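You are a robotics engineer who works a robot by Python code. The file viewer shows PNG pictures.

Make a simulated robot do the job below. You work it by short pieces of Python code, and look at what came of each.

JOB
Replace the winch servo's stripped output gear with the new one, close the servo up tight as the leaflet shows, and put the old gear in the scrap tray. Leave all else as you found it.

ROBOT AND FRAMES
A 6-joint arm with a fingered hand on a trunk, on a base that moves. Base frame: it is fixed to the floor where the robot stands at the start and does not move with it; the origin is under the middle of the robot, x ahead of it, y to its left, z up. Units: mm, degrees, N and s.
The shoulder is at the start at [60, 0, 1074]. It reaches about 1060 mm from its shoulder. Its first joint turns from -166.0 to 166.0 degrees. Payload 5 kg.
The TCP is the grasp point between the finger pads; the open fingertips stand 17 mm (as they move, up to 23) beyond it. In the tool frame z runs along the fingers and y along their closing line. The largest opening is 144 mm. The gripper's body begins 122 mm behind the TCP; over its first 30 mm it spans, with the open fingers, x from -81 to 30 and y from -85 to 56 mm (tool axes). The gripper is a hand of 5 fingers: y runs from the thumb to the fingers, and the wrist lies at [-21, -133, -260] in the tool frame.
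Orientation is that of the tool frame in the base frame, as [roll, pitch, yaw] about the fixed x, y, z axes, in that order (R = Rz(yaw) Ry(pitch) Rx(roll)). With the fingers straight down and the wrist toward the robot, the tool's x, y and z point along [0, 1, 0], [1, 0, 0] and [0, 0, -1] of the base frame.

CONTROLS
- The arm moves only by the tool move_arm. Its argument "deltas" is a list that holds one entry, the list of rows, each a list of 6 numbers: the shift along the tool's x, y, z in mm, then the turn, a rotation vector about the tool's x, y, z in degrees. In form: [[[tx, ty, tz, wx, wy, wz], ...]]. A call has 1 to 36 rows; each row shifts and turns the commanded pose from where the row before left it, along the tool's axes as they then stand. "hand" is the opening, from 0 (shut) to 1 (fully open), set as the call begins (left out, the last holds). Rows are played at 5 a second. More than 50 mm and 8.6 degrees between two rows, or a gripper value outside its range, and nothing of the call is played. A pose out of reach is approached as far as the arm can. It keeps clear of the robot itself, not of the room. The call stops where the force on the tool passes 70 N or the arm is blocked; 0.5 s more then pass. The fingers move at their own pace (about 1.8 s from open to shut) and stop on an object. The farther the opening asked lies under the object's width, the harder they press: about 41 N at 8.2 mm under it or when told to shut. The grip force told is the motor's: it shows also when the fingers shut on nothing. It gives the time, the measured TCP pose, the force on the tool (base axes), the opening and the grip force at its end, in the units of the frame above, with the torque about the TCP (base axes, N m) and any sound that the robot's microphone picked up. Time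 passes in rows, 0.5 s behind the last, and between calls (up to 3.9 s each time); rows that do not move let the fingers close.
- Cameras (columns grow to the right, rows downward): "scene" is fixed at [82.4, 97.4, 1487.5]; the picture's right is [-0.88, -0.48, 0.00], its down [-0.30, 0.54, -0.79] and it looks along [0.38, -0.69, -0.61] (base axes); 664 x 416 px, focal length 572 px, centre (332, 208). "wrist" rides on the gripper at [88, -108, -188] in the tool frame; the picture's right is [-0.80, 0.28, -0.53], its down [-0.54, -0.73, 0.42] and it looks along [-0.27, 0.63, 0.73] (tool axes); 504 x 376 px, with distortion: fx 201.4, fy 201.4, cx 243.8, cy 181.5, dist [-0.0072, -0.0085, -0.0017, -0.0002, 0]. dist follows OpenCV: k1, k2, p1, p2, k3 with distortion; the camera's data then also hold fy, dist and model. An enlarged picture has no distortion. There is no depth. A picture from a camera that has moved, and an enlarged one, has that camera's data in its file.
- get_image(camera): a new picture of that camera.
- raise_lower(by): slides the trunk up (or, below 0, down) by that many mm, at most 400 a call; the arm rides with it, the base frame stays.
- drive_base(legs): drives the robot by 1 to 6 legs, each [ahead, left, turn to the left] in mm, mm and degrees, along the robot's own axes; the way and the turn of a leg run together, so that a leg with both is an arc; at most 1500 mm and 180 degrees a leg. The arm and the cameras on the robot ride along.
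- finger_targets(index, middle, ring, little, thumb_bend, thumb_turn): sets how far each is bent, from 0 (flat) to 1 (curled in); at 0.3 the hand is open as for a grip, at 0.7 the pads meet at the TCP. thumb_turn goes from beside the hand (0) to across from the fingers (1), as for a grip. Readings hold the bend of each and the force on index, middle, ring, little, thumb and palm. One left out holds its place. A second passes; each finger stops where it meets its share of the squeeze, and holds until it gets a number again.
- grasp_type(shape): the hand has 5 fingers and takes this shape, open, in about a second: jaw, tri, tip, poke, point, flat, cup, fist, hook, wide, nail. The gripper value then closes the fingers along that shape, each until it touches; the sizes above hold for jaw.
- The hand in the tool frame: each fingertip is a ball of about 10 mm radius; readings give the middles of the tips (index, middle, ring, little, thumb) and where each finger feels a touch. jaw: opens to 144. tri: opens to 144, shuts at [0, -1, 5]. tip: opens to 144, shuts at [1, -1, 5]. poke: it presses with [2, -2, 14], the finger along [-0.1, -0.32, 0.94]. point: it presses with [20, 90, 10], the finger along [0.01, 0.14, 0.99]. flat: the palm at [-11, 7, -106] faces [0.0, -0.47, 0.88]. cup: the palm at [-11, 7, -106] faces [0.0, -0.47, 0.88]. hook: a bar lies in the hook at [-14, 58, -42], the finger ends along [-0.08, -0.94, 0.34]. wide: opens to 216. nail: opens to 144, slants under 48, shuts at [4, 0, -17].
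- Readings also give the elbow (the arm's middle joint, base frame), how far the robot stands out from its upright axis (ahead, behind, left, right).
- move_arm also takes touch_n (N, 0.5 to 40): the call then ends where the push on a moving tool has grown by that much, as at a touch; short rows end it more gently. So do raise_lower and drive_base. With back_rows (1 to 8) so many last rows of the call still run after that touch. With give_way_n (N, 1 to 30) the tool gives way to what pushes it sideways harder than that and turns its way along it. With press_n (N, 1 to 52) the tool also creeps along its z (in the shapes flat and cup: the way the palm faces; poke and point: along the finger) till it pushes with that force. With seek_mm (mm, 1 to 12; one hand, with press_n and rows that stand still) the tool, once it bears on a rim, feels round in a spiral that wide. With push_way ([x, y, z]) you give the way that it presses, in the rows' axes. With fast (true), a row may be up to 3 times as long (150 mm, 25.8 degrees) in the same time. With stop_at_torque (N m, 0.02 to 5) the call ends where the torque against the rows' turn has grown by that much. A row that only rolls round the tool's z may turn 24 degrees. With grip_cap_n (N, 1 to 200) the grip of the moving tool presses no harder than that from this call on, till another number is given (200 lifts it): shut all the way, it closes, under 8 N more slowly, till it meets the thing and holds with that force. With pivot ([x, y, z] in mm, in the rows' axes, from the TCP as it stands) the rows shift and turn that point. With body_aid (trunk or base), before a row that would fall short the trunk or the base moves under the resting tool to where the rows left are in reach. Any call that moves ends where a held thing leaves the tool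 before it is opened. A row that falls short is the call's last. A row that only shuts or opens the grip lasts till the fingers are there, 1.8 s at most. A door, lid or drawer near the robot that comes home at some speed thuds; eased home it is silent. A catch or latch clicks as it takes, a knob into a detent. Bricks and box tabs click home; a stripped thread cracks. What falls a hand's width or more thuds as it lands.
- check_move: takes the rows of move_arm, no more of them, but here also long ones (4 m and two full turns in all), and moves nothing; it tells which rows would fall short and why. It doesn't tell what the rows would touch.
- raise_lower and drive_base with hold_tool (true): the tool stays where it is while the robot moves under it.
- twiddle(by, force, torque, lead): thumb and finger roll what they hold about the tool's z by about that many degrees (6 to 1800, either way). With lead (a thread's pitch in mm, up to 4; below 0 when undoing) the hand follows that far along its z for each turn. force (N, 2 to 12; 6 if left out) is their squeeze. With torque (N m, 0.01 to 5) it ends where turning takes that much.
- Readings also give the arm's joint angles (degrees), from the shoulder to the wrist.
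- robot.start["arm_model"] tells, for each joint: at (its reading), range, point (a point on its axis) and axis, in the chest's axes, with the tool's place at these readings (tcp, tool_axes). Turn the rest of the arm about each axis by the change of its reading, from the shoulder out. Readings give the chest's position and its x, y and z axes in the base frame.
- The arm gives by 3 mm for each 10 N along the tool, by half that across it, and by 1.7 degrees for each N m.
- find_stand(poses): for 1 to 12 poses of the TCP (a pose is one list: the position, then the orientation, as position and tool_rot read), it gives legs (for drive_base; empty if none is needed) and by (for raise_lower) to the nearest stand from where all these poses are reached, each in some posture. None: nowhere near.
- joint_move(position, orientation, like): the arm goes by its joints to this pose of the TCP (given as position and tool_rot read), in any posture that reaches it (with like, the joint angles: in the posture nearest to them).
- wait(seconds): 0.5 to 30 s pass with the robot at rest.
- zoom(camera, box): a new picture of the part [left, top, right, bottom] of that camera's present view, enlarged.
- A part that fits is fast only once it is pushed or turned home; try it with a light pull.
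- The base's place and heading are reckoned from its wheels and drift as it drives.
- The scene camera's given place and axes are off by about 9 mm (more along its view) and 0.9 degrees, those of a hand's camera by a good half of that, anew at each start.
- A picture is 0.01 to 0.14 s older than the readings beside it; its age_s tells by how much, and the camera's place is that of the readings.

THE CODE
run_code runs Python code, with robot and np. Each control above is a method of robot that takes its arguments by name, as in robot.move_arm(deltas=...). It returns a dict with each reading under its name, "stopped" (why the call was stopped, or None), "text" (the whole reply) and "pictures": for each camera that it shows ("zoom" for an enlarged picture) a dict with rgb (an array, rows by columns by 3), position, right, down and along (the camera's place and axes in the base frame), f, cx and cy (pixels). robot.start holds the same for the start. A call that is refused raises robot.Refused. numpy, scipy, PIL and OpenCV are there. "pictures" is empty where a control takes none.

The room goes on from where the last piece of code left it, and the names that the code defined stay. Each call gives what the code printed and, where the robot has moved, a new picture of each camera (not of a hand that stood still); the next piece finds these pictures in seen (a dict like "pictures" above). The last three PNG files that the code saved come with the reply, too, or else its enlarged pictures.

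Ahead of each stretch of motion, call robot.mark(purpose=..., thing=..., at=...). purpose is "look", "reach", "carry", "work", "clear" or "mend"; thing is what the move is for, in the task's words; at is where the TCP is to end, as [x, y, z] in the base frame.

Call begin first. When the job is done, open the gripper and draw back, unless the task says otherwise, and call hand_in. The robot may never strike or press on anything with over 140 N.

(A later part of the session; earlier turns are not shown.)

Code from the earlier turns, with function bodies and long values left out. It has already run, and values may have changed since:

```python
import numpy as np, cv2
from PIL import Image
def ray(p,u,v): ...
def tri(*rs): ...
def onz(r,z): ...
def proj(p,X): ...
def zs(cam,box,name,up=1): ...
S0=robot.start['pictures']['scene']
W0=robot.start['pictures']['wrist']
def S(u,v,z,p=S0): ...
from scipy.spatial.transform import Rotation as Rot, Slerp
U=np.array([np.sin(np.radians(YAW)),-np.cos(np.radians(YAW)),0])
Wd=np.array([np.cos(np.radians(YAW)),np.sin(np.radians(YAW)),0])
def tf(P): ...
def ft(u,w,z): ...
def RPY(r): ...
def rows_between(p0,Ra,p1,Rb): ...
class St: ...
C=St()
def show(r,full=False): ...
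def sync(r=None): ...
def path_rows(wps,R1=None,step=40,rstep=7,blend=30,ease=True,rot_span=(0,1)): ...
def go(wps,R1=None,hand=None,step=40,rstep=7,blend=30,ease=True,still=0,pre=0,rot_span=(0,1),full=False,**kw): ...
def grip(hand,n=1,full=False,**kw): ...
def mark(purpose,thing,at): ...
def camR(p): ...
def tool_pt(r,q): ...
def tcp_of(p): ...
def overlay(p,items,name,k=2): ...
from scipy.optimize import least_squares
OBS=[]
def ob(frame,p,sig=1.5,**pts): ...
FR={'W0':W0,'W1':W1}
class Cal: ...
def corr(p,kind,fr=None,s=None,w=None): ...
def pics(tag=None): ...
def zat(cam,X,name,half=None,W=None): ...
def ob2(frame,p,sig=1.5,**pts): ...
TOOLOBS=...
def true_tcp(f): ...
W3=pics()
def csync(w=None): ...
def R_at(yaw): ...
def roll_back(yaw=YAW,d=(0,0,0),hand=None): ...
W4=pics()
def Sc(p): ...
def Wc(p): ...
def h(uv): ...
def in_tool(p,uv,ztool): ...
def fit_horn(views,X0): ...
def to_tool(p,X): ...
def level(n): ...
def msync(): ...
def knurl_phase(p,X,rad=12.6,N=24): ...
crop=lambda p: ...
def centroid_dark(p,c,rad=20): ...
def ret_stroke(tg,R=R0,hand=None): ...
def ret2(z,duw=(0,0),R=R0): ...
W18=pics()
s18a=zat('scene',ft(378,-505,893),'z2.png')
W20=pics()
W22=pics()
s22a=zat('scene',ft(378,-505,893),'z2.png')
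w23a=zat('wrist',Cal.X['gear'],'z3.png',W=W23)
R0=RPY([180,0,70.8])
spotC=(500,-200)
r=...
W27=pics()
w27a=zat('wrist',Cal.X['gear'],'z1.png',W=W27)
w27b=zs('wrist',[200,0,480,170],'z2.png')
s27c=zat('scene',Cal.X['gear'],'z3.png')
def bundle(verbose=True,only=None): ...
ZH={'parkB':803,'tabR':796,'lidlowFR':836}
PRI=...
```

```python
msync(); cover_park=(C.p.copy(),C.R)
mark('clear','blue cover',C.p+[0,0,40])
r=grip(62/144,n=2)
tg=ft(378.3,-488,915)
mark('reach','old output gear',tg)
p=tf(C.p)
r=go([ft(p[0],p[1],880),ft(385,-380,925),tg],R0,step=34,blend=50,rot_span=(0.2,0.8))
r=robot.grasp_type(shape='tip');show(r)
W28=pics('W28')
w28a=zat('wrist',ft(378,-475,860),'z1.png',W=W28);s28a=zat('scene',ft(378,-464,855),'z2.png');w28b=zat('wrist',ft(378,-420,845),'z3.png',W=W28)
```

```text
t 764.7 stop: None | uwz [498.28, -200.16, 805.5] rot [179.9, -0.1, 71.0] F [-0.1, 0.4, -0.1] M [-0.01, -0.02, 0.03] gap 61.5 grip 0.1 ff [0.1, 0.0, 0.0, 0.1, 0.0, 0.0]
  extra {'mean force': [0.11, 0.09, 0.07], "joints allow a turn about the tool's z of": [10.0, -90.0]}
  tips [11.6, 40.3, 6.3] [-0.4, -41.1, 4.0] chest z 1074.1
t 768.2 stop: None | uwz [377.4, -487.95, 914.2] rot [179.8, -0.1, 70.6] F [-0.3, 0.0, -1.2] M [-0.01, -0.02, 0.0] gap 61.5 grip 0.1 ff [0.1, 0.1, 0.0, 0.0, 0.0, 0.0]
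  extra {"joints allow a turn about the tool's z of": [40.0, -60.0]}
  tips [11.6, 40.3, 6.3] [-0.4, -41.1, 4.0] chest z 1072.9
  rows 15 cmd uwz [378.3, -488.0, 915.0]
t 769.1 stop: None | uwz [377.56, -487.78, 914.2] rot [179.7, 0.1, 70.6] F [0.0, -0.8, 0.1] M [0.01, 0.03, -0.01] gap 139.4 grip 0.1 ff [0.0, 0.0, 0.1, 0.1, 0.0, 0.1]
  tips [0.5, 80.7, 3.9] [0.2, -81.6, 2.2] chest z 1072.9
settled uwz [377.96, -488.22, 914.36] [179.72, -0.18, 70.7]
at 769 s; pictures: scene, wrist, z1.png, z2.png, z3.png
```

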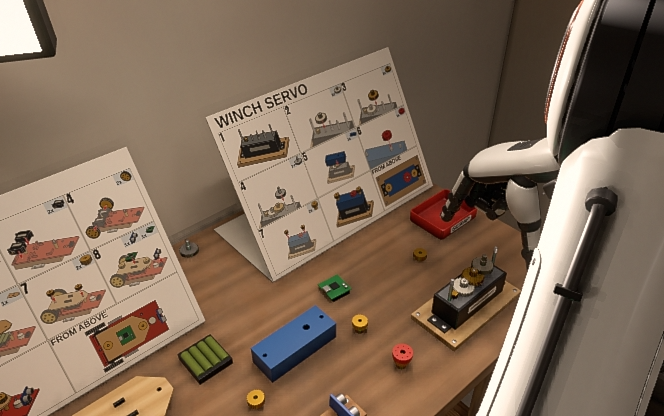

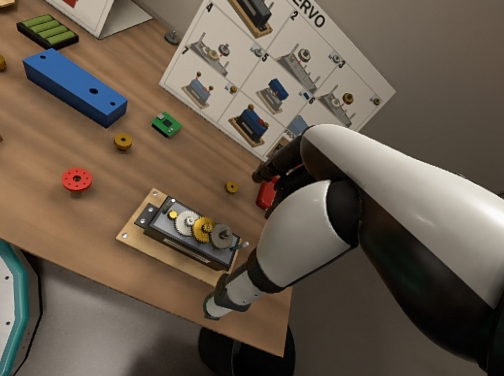

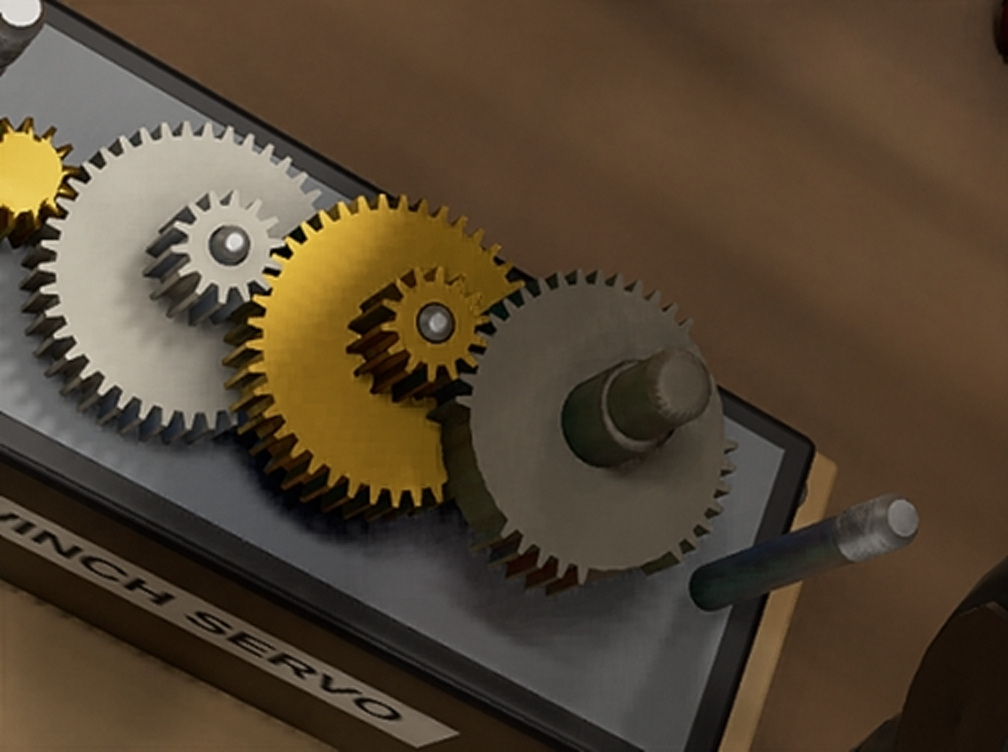

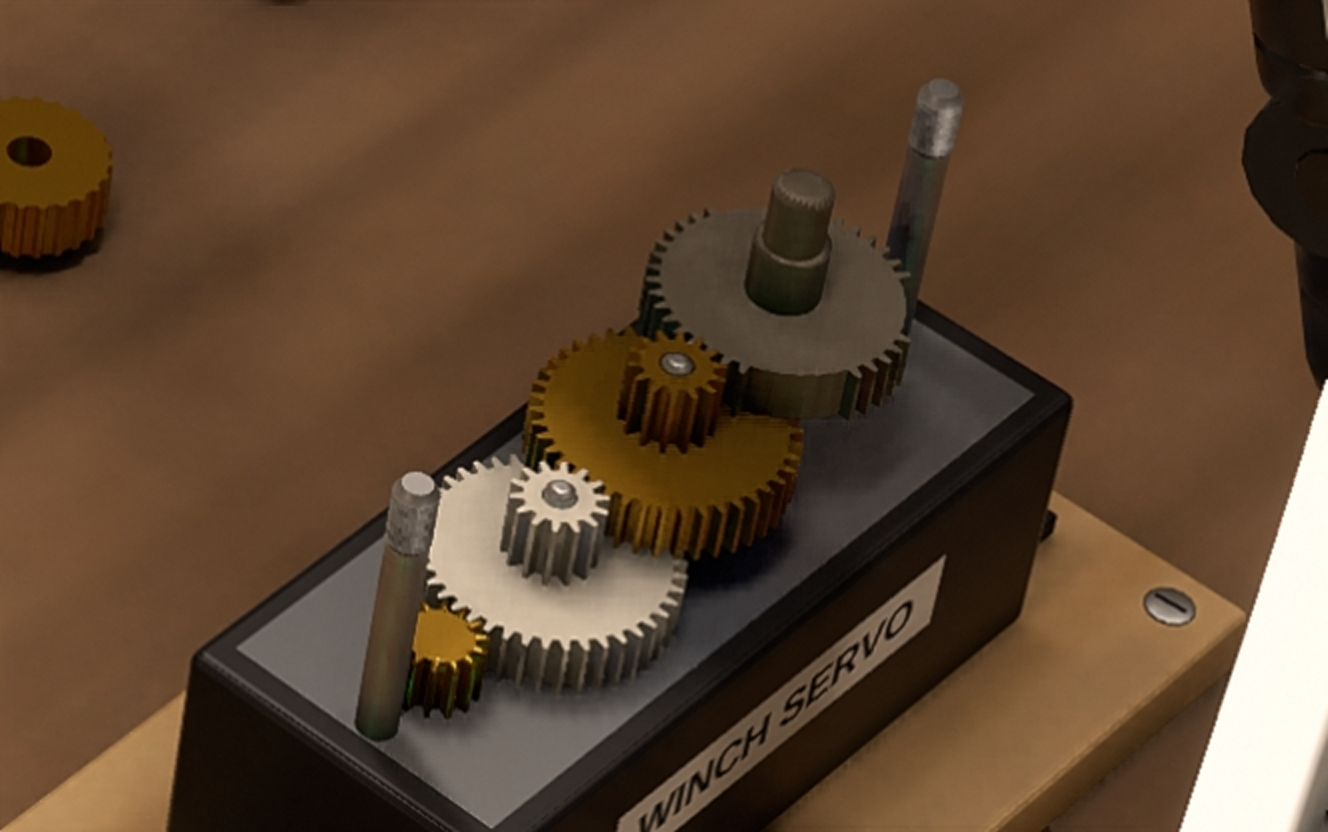

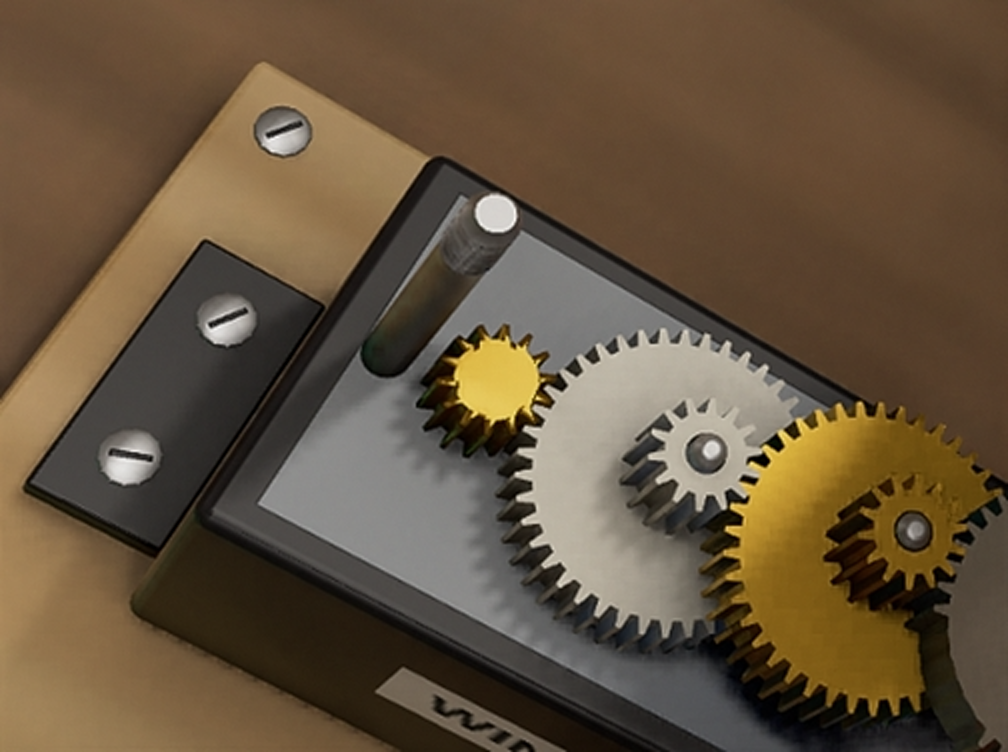

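```python
def crop(p,box,k,name,gain=1.6):
    a=p['rgb'][box[1]:box[3],box[0]:box[2]].astype(float)*gain
    Image.fromarray(cv2.resize(np.clip(a,0,255).astype(np.uint8),None,fx=k,fy=k,interpolation=cv2.INTER_CUBIC)).save(name)
crop(W20,(220,240,420,376),5,'z1.png')
crop(W0,(220,240,420,376),5,'z2.png')
crop(S0,(440,0,664,416),2,'z3.png',2)
TZ=780.3
for p,k,q in [(w27a,'W',[(188,166),(600,549),(810,710)]),(s27c,'S',[(478,480),(1320,60)]),(w23a,'W',[(5,10),(820,750)])]:
    print([tf(onz(ray(corr(p,k),*h(x)),TZ)) for x in q])
```

```text
[array([ 838.3, -128.6,  780.3]), array([ 830.7, -233. ,  780.3]), array([ 837.4, -289. ,  780.3])]
[array([ 838. , -174. ,  780.3]), array([ 838. , -332.2,  780.3])]
[array([837.3, -84.8, 780.3]), array([ 837.1, -279.5,  780.3])]
at 769 s; pictures: z1.png, z2.png, z3.png
```

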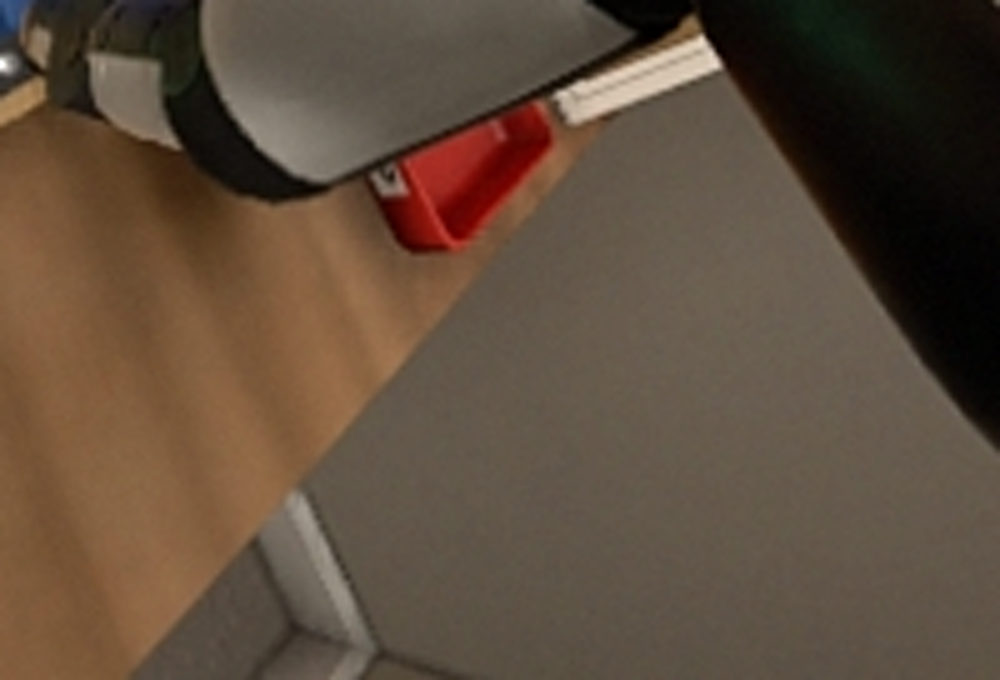

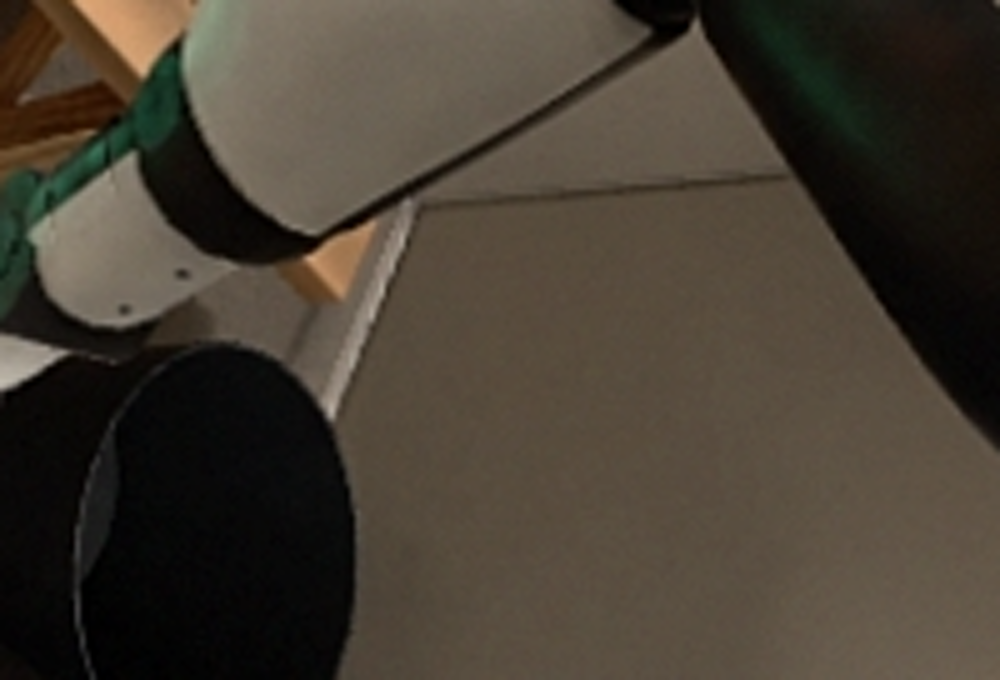

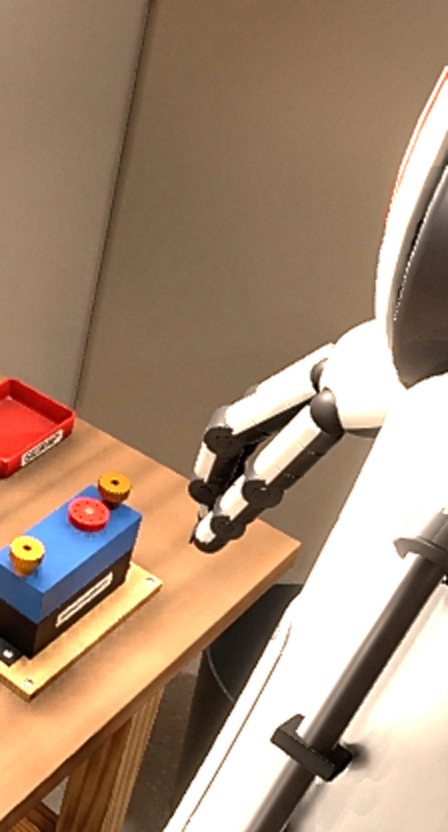

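```python
def flat(r): o,d=r;o=o.copy();d=d.copy();o[2]=0;d[2]=0;return o,d/np.linalg.norm(d)
rs=[flat(ray(Sc(S0),516,0.5)),flat(ray(Sc(S0),479,200)),flat(ray(Wc(W0),303.4,281.6)),flat(ray(Wc(W0),377,275.2)),flat(ray(Wc(W20),295.8,370.6))]
A=np.zeros((2,2));b=np.zeros(2)
for o,d in rs:
    M=np.eye(2)-np.outer(d[:2],d[:2]);A+=M;b+=M@o[:2]
X=np.r_[np.linalg.solve(A,b),0];print(tf(X),[round(float(np.cross(X-o,d)[2]),1) for o,d in rs])
print('floor corner',tf(onz(ray(Wc(W20),278.2,365.4),0)),'floor line',tf(onz(ray(Wc(W20),271.6,348.5),0)))
for r_ in [ray(Wc(W20),295.8,370.6),ray(Wc(W0),303.4,281.6)]: print([tf(onz(r_,z)) for z in (70,80,100)])
print(tri(ray(Wc(W20),295.8,370.6),ray(Wc(W0),303.4,281.6),),tf(tri(ray(Wc(W20),295.8,370.6),ray(Wc(W0),303.4,281.6))[0]))
crop(W3,(220,240,420,376),5,'z1.png');crop(W4,(220,240,420,376),5,'z2.png')
```

```text
[  866.4 -1250.2     0. ] [1.7, -2.0, -1.8, 0.3, 1.9]
floor corner [  844.  -1225.8     0. ] floor line [  849.8 -1142.      0. ]
[array([  884.1, -1267.5,    70. ]), array([  877.7, -1260.2,    80. ]), array([  864.8, -1245.4,   100. ])]
[array([  881.5, -1268.7,    70. ]), array([  874.1, -1260.9,    80. ]), array([  859.2, -1245.3,   100. ])]
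(array([  420.5, -1510.7,    47.4]), [1.0, 1.0]) [  898.4 -1285.3    47.4]
at 769 s; pictures: z1.png, z2.png
```

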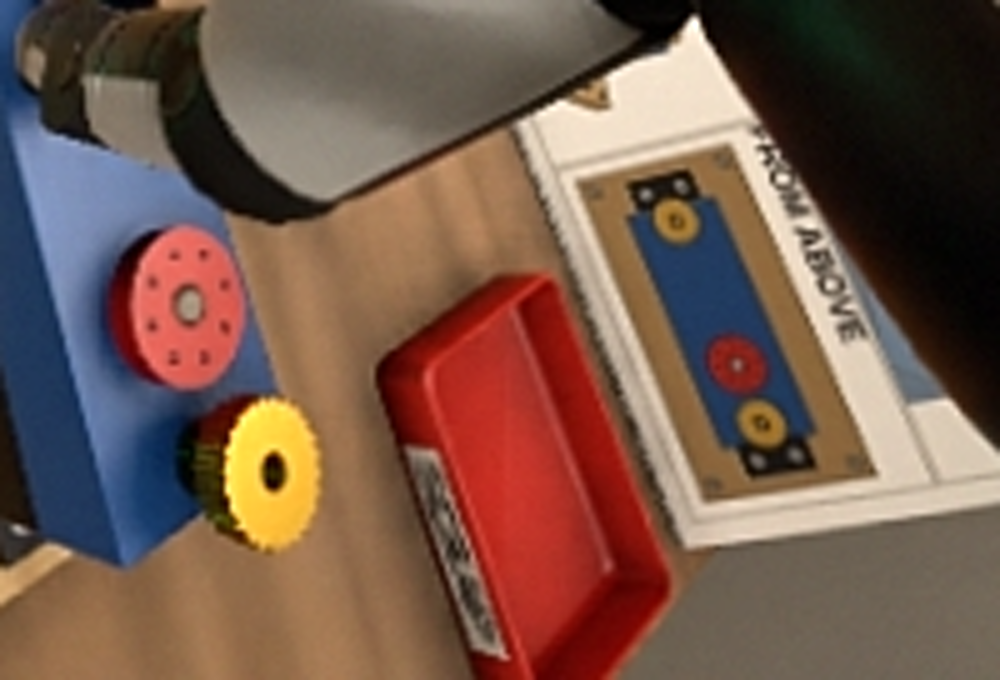

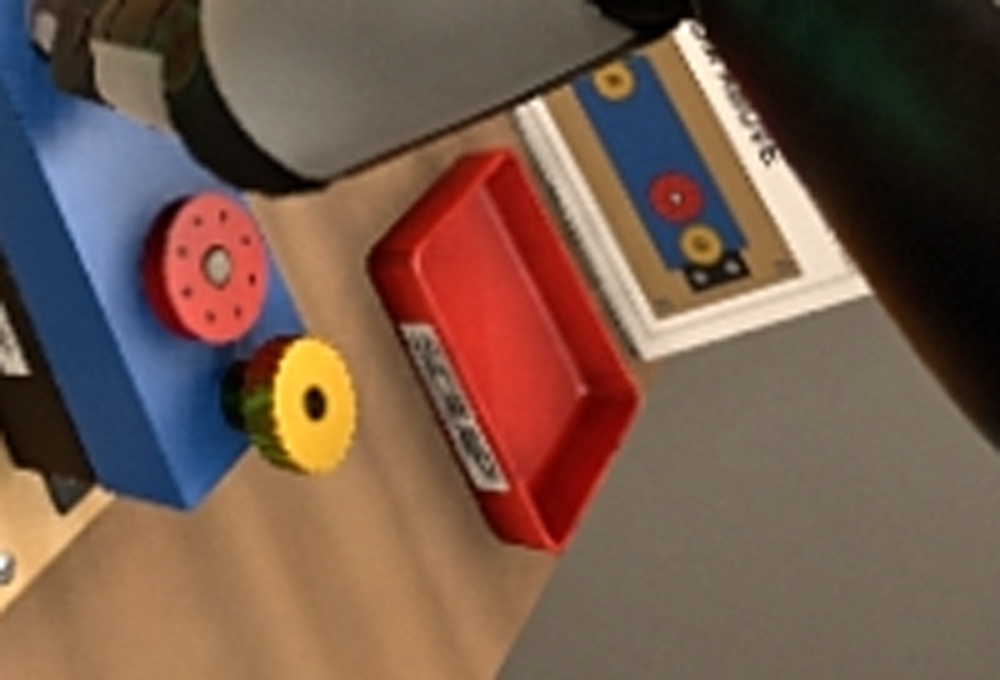

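```python
def on_toolx(sp,uv,W,x):
    tp,tR=tcp_of(W);o,d=ray(Sc(sp),*uv);o=tR.inv().apply(o-tp);d=tR.inv().apply(d);return o+d*(x-o[0])/d[0]
print('shut: DIP',on_toolx(s18a,h((525,357)),W18,12),'PIP',on_toolx(s18a,h((462,137)),W18,12),'thumb IP',on_toolx(s18a,h((838,422)),W18,13),'mid DIP',on_toolx(s18a,h((806,95)),W18,-1))
print('gap 20: DIP',on_toolx(s22a,h((503,228)),W22,12),'PIP',on_toolx(s22a,h((458,37)),W22,12),'thumb IP',on_toolx(s22a,h((1063,218)),W22,13))
ob2('W28',w28a,sig=.7,horn=(682,382),studB=(902,517),pin2=(437,322),pin1=(234,241))
ob2('W28',w28b,sig=.7,studA=(496,213),sb=(283,131),tabb=(227,319),tabf=(130,457),pin1=(710,449),pin2=(915,529),dkFL=(258,504),dkBL=(461,196))
ob2('S',s28a,sig=.7,studB=(942,90),studA=(417,484),pin2=(677,362),pin1=(560,489),dkFL=(492,828),dkBL=(236,649),sfr=(1169,606))
bundle(only=['horn','studA','studB','pin1','pin2','dkFL','dkBL'])
hx=Cal.X['horn']
def z_on_axis(r_,X):
    o,d=r_;t=((X-o)[:2]@d[:2])/(d[:2]@d[:2]);return (o+t*d)[2]
def ring(X,rad,n=48): return [(X+rad*np.array([np.cos(a),np.sin(a),0]),0) for a in np.linspace(0,2*np.pi,n,endpoint=False)]
def rings(p,items,name,k=2,gain=1.5):
    im=cv2.resize(np.clip(p['rgb']*gain,0,255).astype(np.uint8),None,fx=k,fy=k,interpolation=cv2.INTER_CUBIC).copy()
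    for X,rad,*n in items:
        R=level(n[0]).inv() if n else Rot.identity()
        P=np.array([proj(p,X+R.apply(rad*np.array([np.cos(a),np.sin(a),0])))*k-0.5 for a in np.linspace(0,2*np.pi,60)])
        cv2.polylines(im,[np.round(P*16).astype(np.int32)],True,(0,255,0),1,cv2.LINE_AA,4)
    Image.fromarray(im).save(name)
def atz(X,z): return np.r_[X[:2],z]
rings(Sc(s28a),[(atz(hx,881.6),3.2),(atz(hx,872.3),5.2),(atz(hx,863.5),18.2),(atz(hx,863.5),5.2),(atz(hx,855.5),18.2)],'z1.png')
g=Cal.X['gear']
rings(Sc(s27c),[(atz(g,g[2]),3.2),(atz(g,g[2]-9.3),5.2),(atz(g,g[2]-18.1),18.2),(atz(g,g[2]-18.1),5.2),(atz(g,g[2]-26.1),18.2)],'z2.png')
```

```text
shut: DIP [ 12.   20.4 -11.7] PIP [ 12.   34.2 -41.9] thumb IP [ 13.  -20.9 -23.5] mid DIP [ -1.   -3.6 -58.9]
gap 20: DIP [ 12.   33.4 -12.7] PIP [ 12.   43.8 -43.2] thumb IP [ 13.  -34.7 -23.9]
cost 34.63498490337913 s [-0.45, -1.51, -9.84, -0.41, -0.48, 0.07] w [-0.03, -1.53, -0.36, -0.02, -0.2, -0.14]
[('W1', 'tool', [5.2, -0.2]), ('S', 'tool', [-3.0, 0.7]), ('S', 'tool', [0.9, -4.6]), ('W2', 'tool', [-1.8, 3.1])]
horn [ 377.9 -486.4  881.5] [0.6 0.8 1.1]
studA [ 377.7 -408.3  880.1] [0.6 0.8 1.1]
studB [ 378.1 -516.9  880.2] [0.6 0.9 1.1]
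pin1 [ 377.8 -441.6  856.7] [0.6 0.8 1.1]
pin2 [ 377.7 -463.9  864.9] [0.6 0.8 1.1]
dkFL [ 356.8 -405.8  836.4] [0.6 0.8 1.1]
dkBL [ 398.4 -405.7  835.9] [0.6 0.8 1.1]
at 769 s; pictures: z1.png, z2.png
```

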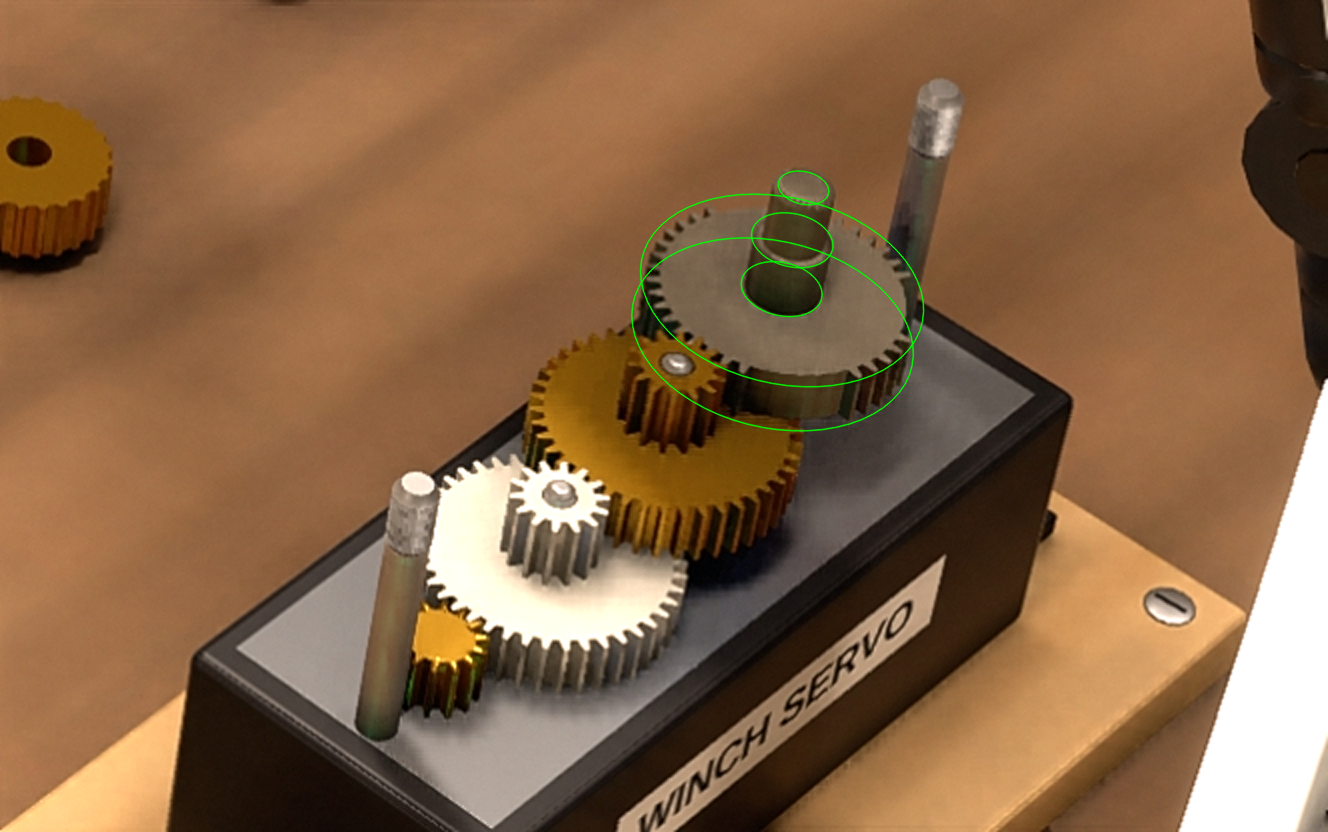

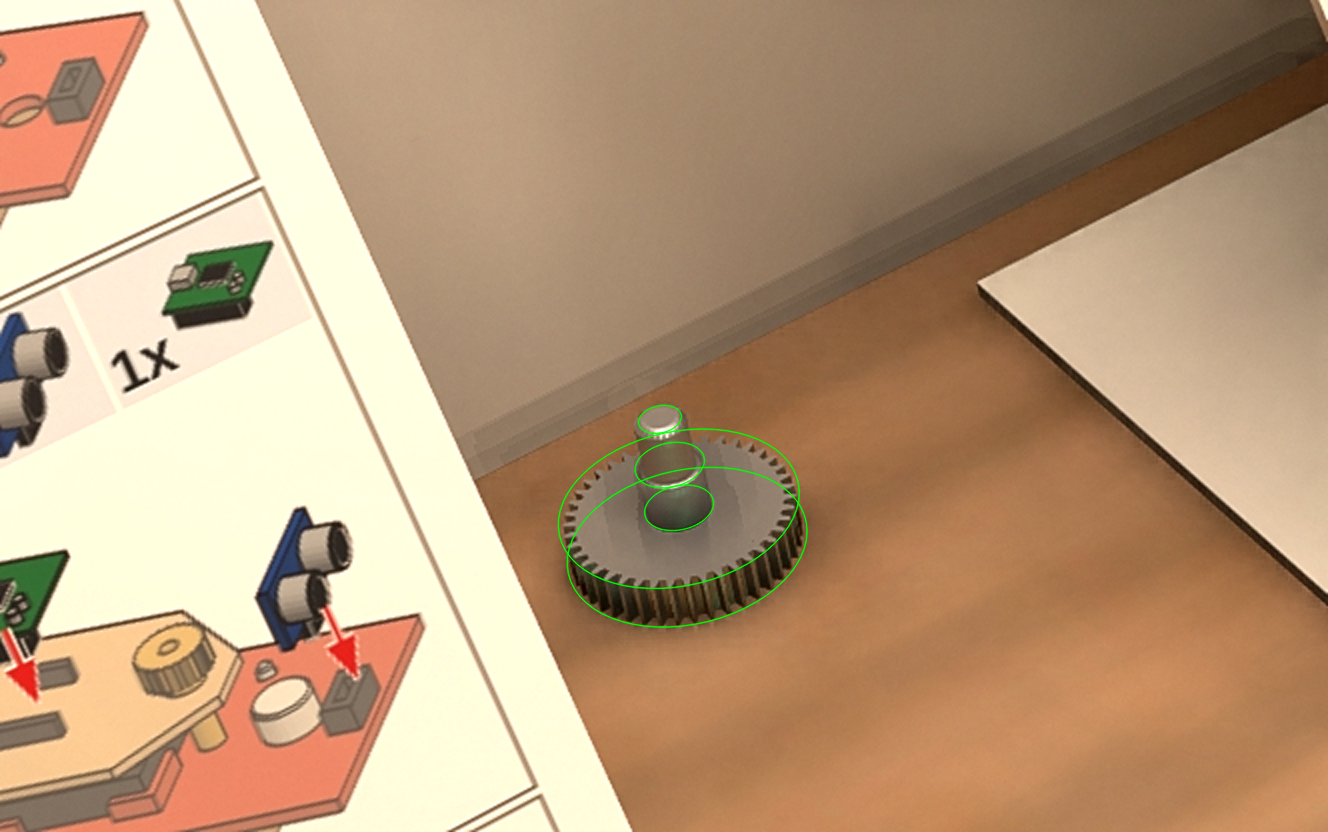

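```python
def Rlean(alpha=0,beta=0,yaw=70.8):
    """alpha: the hand's top leans to the robot (-u); beta: it leans to the left (+w)"""
    R=RPY([180,0,yaw])
    R=Rot.from_rotvec(-beta*U,degrees=True)*R
    R=Rot.from_rotvec(-alpha*Wd,degrees=True)*R
    return R
print(tf(Rlean(10,0).apply([0,0,-100])),tf(Rlean(0,10).apply([0,0,-100])))
PIN=np.array([0.8,-0.3,5.2])
Rg=Rlean(4,0)
tg=atz(hx,875.5)-Rg.apply(PIN)
msync()
mark('reach','old output gear',tg)
r=go([tg+[0,0,16]],Rg,hand=20/144,step=2.2,ease=False,still=1)
r=go([tg+[0,0,1]],step=4,touch_n=3)
W29=pics();r29=r
w29a=zat('wrist',atz(hx,875),'z1.png',W=W29);s29a=zat('scene',atz(hx,870),'z2.png')
```

```text
[-17.4  -0.   98.5] [-0.  17.4 98.5]
t 771.3 stop: None | uwz [378.13, -487.59, 897.1] rot [176.3, 0.1, 70.7] F [0.4, 1.2, 0.9] M [-0.01, 0.01, 0.0] gap 20.5 grip 0.0 ff [0.0, 0.1, 0.0, 0.1, 0.0, 0.0]
  extra {"joints allow a turn about the tool's z of": [50.0, -60.0]}
  tips [1.5, 18.9, 5.3] [0.2, -22.2, 4.5] chest z 1072.9
  rows 9 cmd uwz [377.87, -487.22, 896.71]
t 773.1 stop: None | uwz [378.2, -488.09, 881.8] rot [176.4, 0.2, 70.7] F [-0.3, 0.9, 0.2] M [0.0, 0.0, 0.02] gap 19.8 grip 0.1 ff [0.0, 0.0, 0.0, 0.0, 0.0, 0.0]
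  extra {"joints allow a turn about the tool's z of": [50.0, -60.0]}
  tips [0.4, 19.3, 4.9] [-0.7, -21.1, 4.8] chest z 1072.9
  rows 7 cmd uwz [377.87, -487.22, 881.71]
settled uwz [378.19, -488.82, 881.22] [176.28, 0.08, 70.78]
at 773 s; pictures: scene, wrist, z1.png, z2.png
```

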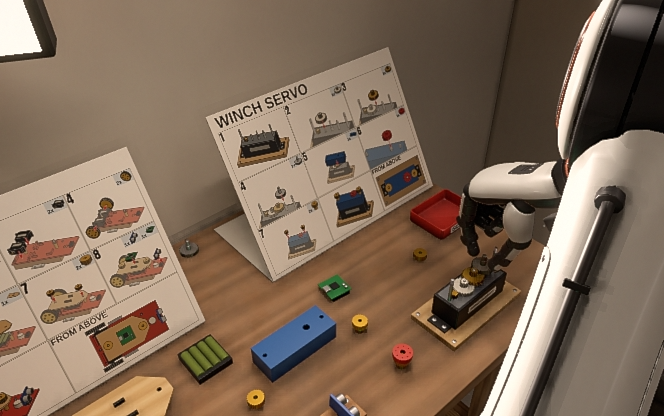

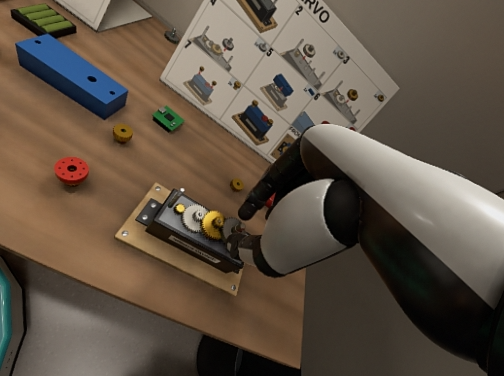

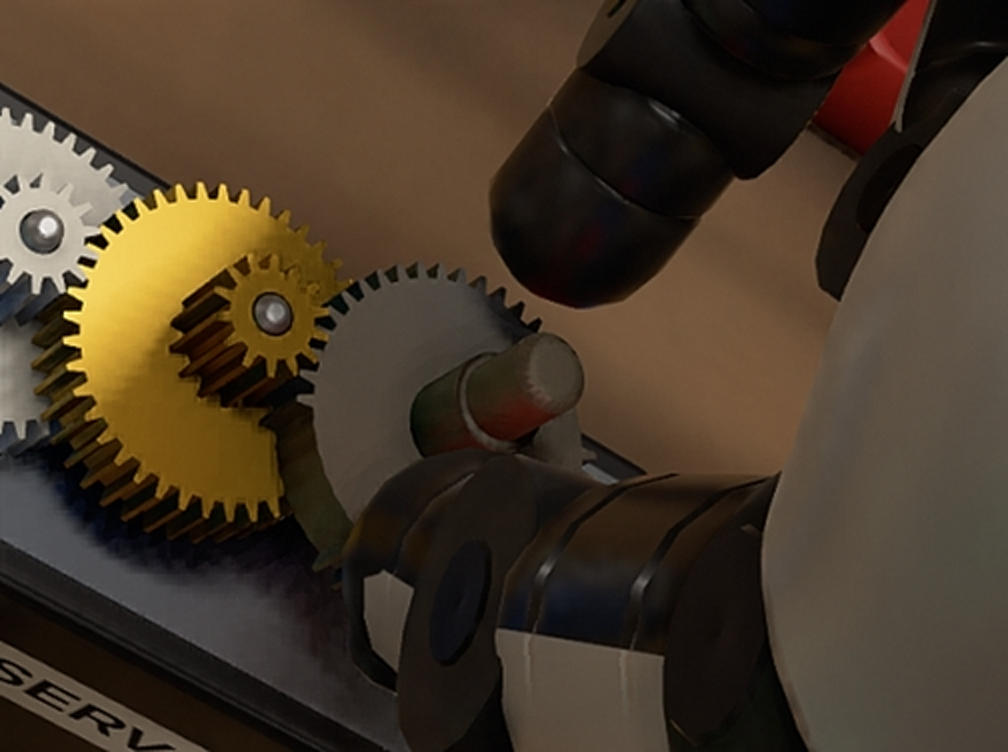

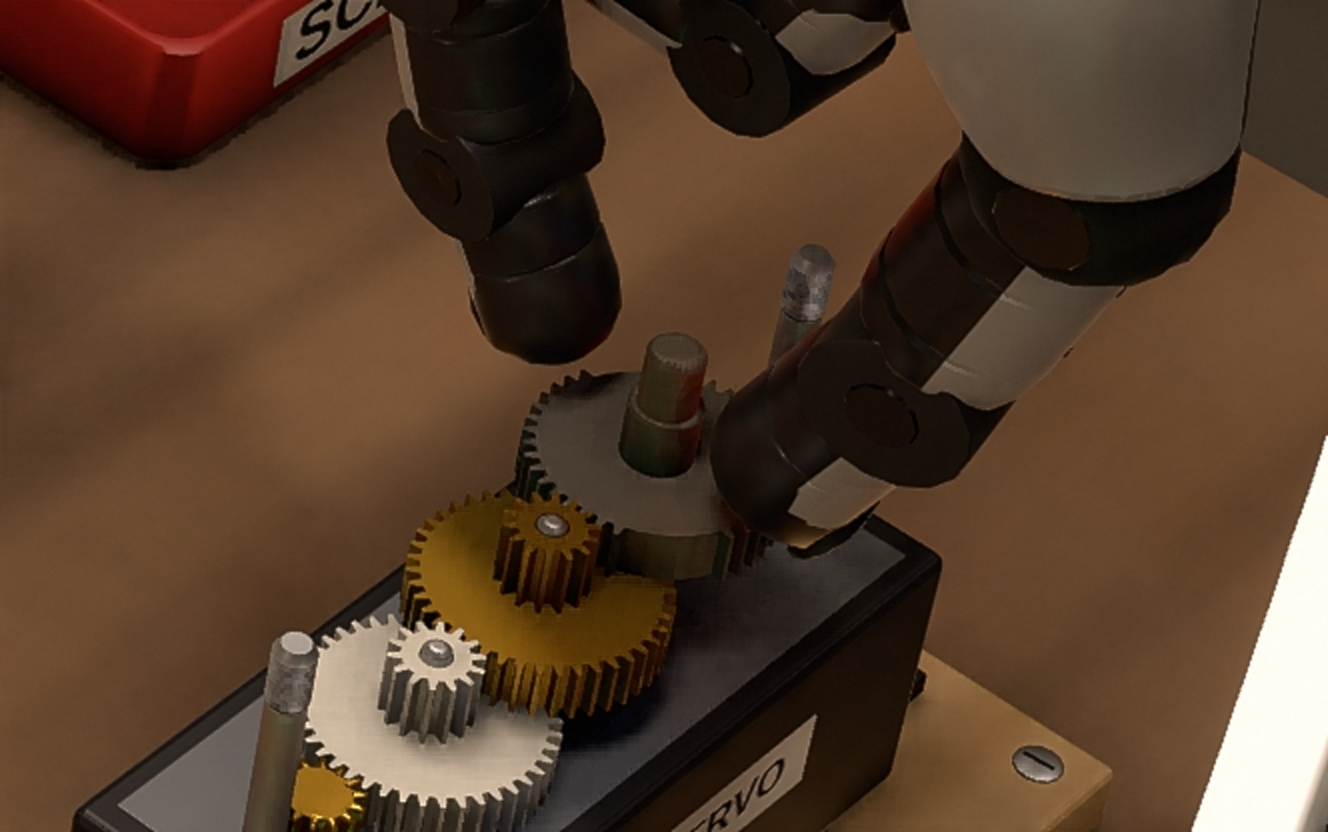

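```python
def pnp(Wp,obs,reading=None,verbose=True):
    """true TCP pose of a wrist frame from known landmarks; obs: list of (picture, name or point, 2x pixel)"""
    tp,tR=tcp_of(Wp)
    def res(x):
        o=[x[:3]/0.9,x[3:]/0.12]
        if reading is not None: o.append((tp+x[:3]-np.array(reading['position'])-ft(0.8,0,-0.3))/0.8)
        for p,n,uv in obs:
            X=Cal.X[n] if isinstance(n,str) else n
            o.append((proj(corr(p,'W',x),X)-h(uv))/0.8)
        return np.concatenate(o)
    o=least_squares(res,np.zeros(6));x=o.x
    if verbose: print('pnp d',x.round(2).tolist(),'cost',round(o.cost,1),'tcp',tf(tp+x[:3]).round(2).tolist())
    return x,tp+x[:3],Rot.from_rotvec(x[3:],degrees=True)*tR
x,tp,tR=pnp(W29,[(w29a,'pin1',(47,228)),(w29a,'pin2',(275,313)),(w29a,'horn',(554,371))],r29)
print('shaft at pinch height, in tool',tR.inv().apply(atz(hx,876)-tp))
```

```text
pnp d [1.67, 1.02, 0.25, 0.01, -0.02, -0.02] cost 3.2 tcp [379.43, -487.3, 881.47]
shaft at pinch height, in tool [ 0.9 -1.8  5.4]
at 773 s; pictures: none, as the robot has not moved
```

```python
mark('carry','old output gear',ft(560,-420,806))
r=go([C.p+C.R.apply([0,-1.0,0.6])],hand=0,ease=False,still=4,grip_cap_n=12)
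W30=pics();r30=r
w30a=zat('wrist',atz(hx,875),'z3.png',W=W30)
r=go([C.p+[0,0,18]],step=2,ease=False,touch_n=7)
W31=pics();r31=r
w31a=zat('wrist',atz(hx,878),'z1.png',W=W31);s31a=zat('scene',atz(hx,870),'z2.png')
```

```text
t 774.6 stop: None | uwz [375.94, -487.4, 881.5] rot [176.2, 0.2, 70.6] F [0.8, 0.1, 0.0] M [0.0, 0.01, 0.02] gap 2.7 grip 11.8 ff [10.8, 0.0, 0.0, 0.1, 11.4, 0.0]
  extra {'mean force': [0.25, 0.0, 0.55], 'touch': [[1.3, 4.3, 6.7], None, None, None, [0.4, -4.8, 6.0]], "joints allow a turn about the tool's z of": [50.0, -60.0]}
  tips [1.5, 11.0, 6.2] [0.4, -14.1, 4.4] chest z 1072.8
  rows 5 cmd uwz [376.92, -487.22, 881.04]
settled uwz [376.59, -487.78, 881.63] [176.3, 0.05, 70.71]
t 776.7 stop: None | uwz [376.05, -488.32, 900.6] rot [176.2, 0.3, 70.6] F [0.6, 0.1, -0.7] M [-0.01, -0.03, -0.03] gap 3.0 grip 11.9 ff [11.3, 0.0, 0.1, 0.0, 11.5, 0.0]
  extra {'touch': [[0.5, 4.0, 7.3], None, None, None, [-0.3, -3.5, 6.3]], "joints allow a turn about the tool's z of": [50.0, -60.0]}
  tips [1.5, 11.0, 6.2] [0.4, -14.1, 4.4] chest z 1072.9
  rows 9 cmd uwz [376.92, -487.22, 899.04]
settled uwz [377.84, -487.1, 900.79] [176.29, 0.08, 70.86]
at 777 s; pictures: scene, wrist, z3.png, z1.png, z2.png
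```

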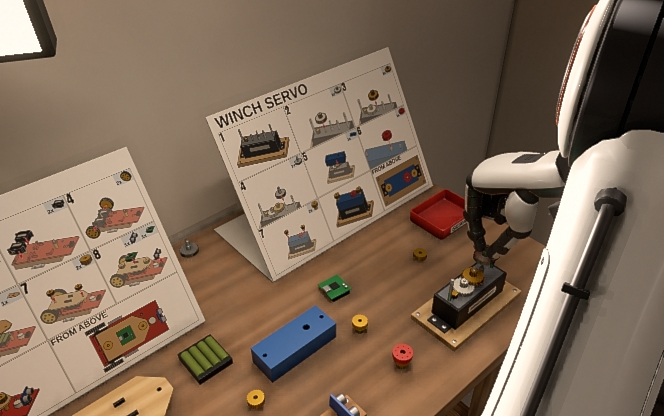

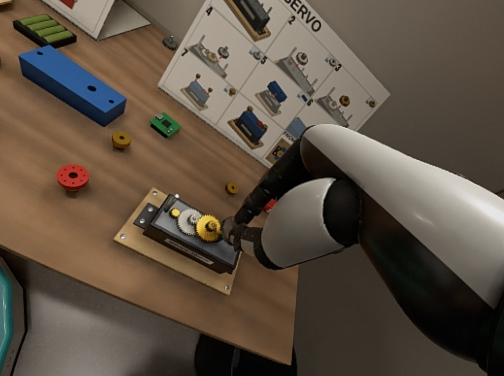

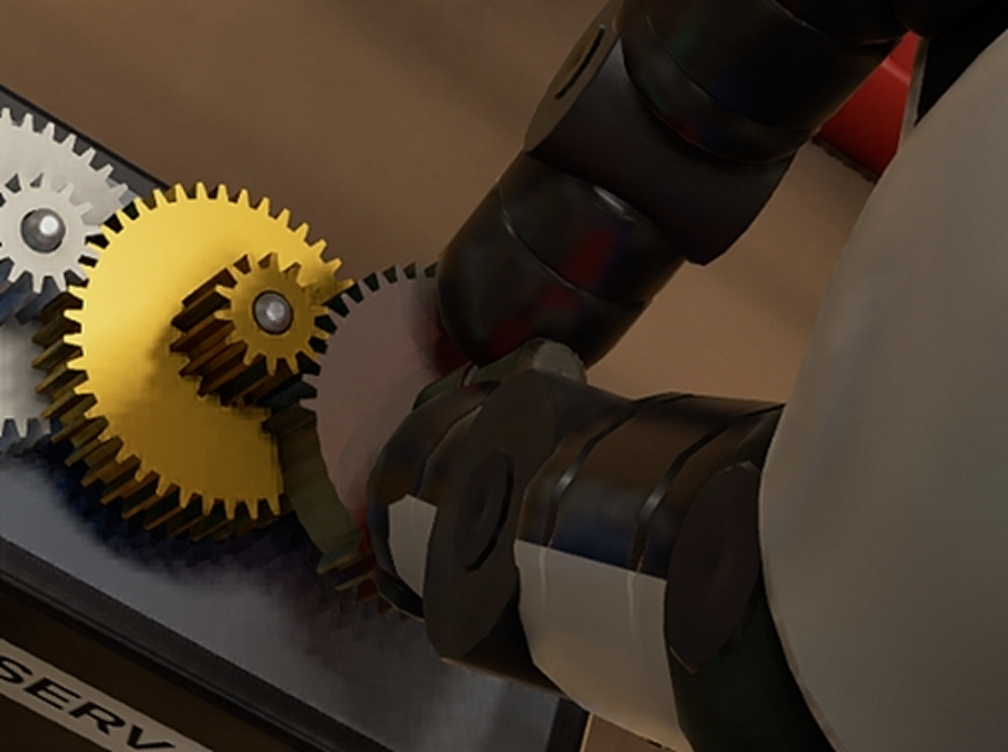

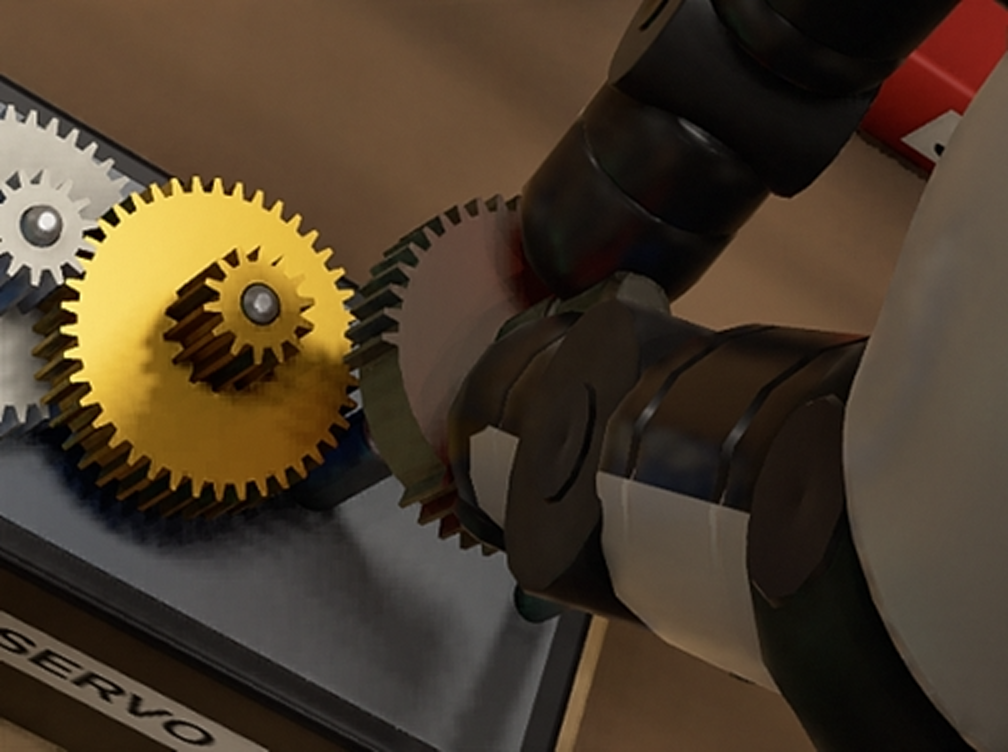

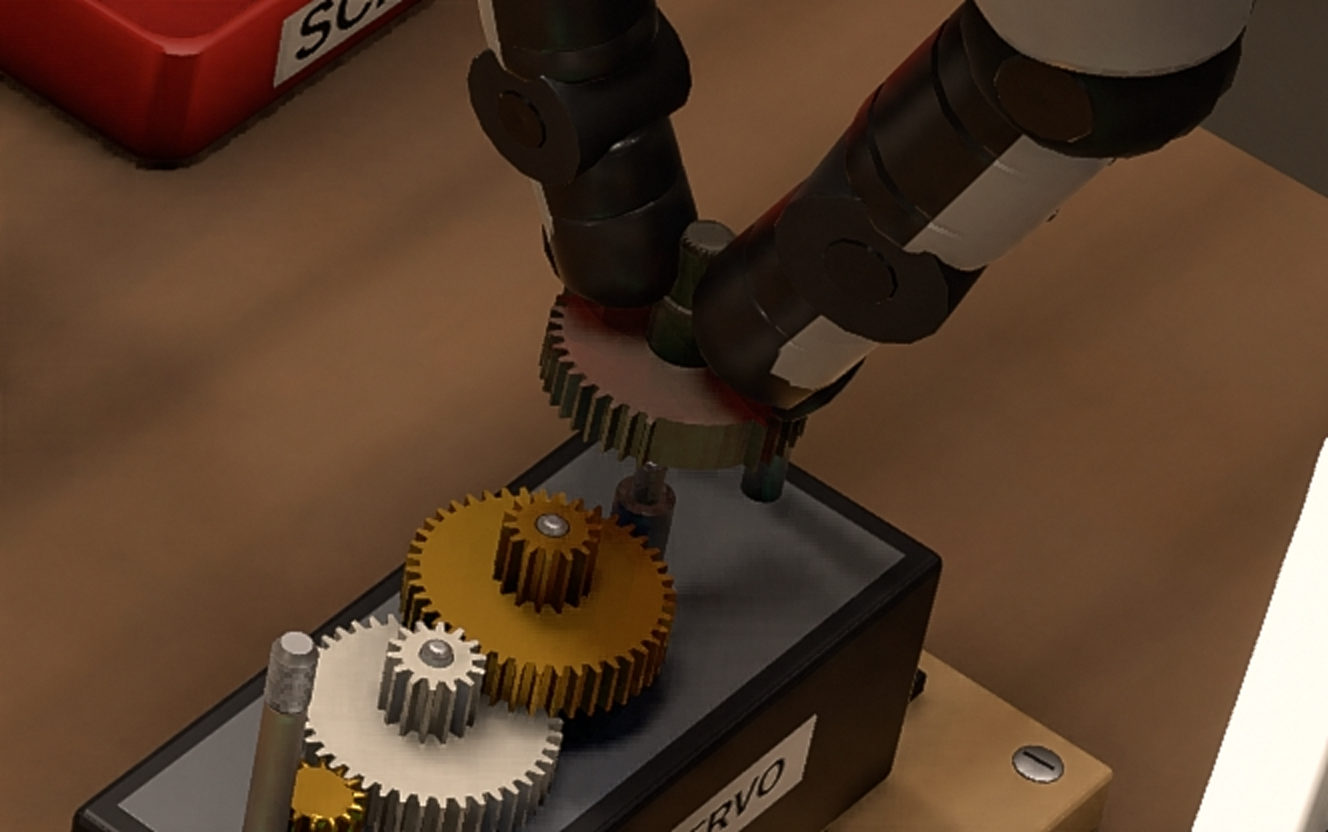

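```python
msync()
spotO=(555,-420)
mark('carry','old output gear',ft(*spotO,806))
p=tf(C.p)
r=go([ft(p[0],p[1],918),ft(470,-455,905),ft(*spotO,860),ft(*spotO,812)],step=28,blend=30)
r=go([ft(*spotO,801)],step=1.3,ease=False,touch_n=2.2)
W32=pics('W32')
w32a=zat('wrist',C.p,'z1.png',W=W32);s32a=zat('scene',C.p,'z2.png')
```

```text
t 779.9 stop: None | uwz [554.51, -418.26, 811.4] rot [176.4, 0.2, 70.7] F [-0.9, -0.7, -0.5] M [-0.01, -0.04, -0.02] gap 3.0 grip 11.4 ff [11.3, 0.1, 0.0, 0.1, 11.2, 0.0]
  extra {'touch': [[1.3, 4.2, 7.0], None, None, None, [0.8, -4.1, 5.9]], "joints allow a turn about the tool's z of": [40.0, -70.0]}
  tips [1.5, 11.0, 6.2] [3.0, -11.1, 3.9] chest z 1073.5
  rows 13 cmd uwz [555.0, -420.0, 812.0]
t 781.8 stop: stopped in row 7: the force on the tool changed by as much as was asked; the commanded pose now lies on the row's line, as far along as the tool got | uwz [555.3, -417.77, 805.8] rot [176.4, 0.2, 70.7] F [-0.4, 0.0, 1.5] M [-0.01, -0.01, 0.02] gap 2.6 grip 12.0 ff [11.7, 0.0, 0.1, 0.0, 11.4, 0.1]
  extra {'touch': [[0.6, 3.1, 6.8], None, None, None, [-0.3, -4.0, 6.2]], "joints allow a turn about the tool's z of": [130.0, -70.0], 'stopped in row 7': "the force on the tool changed by as much as was asked; the commanded pose now lies on the row's line, as far along as the tool got"}
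  tips [1.5, 11.0, 6.2] [0.8, -12.6, 4.3] chest z 1073.4
  rows 9 cmd uwz [555.3, -417.77, 805.8]
settled uwz [554.86, -418.77, 806.55] [176.3, 0.0, 70.87]
at 782 s; pictures: scene, wrist, z1.png, z2.png
```

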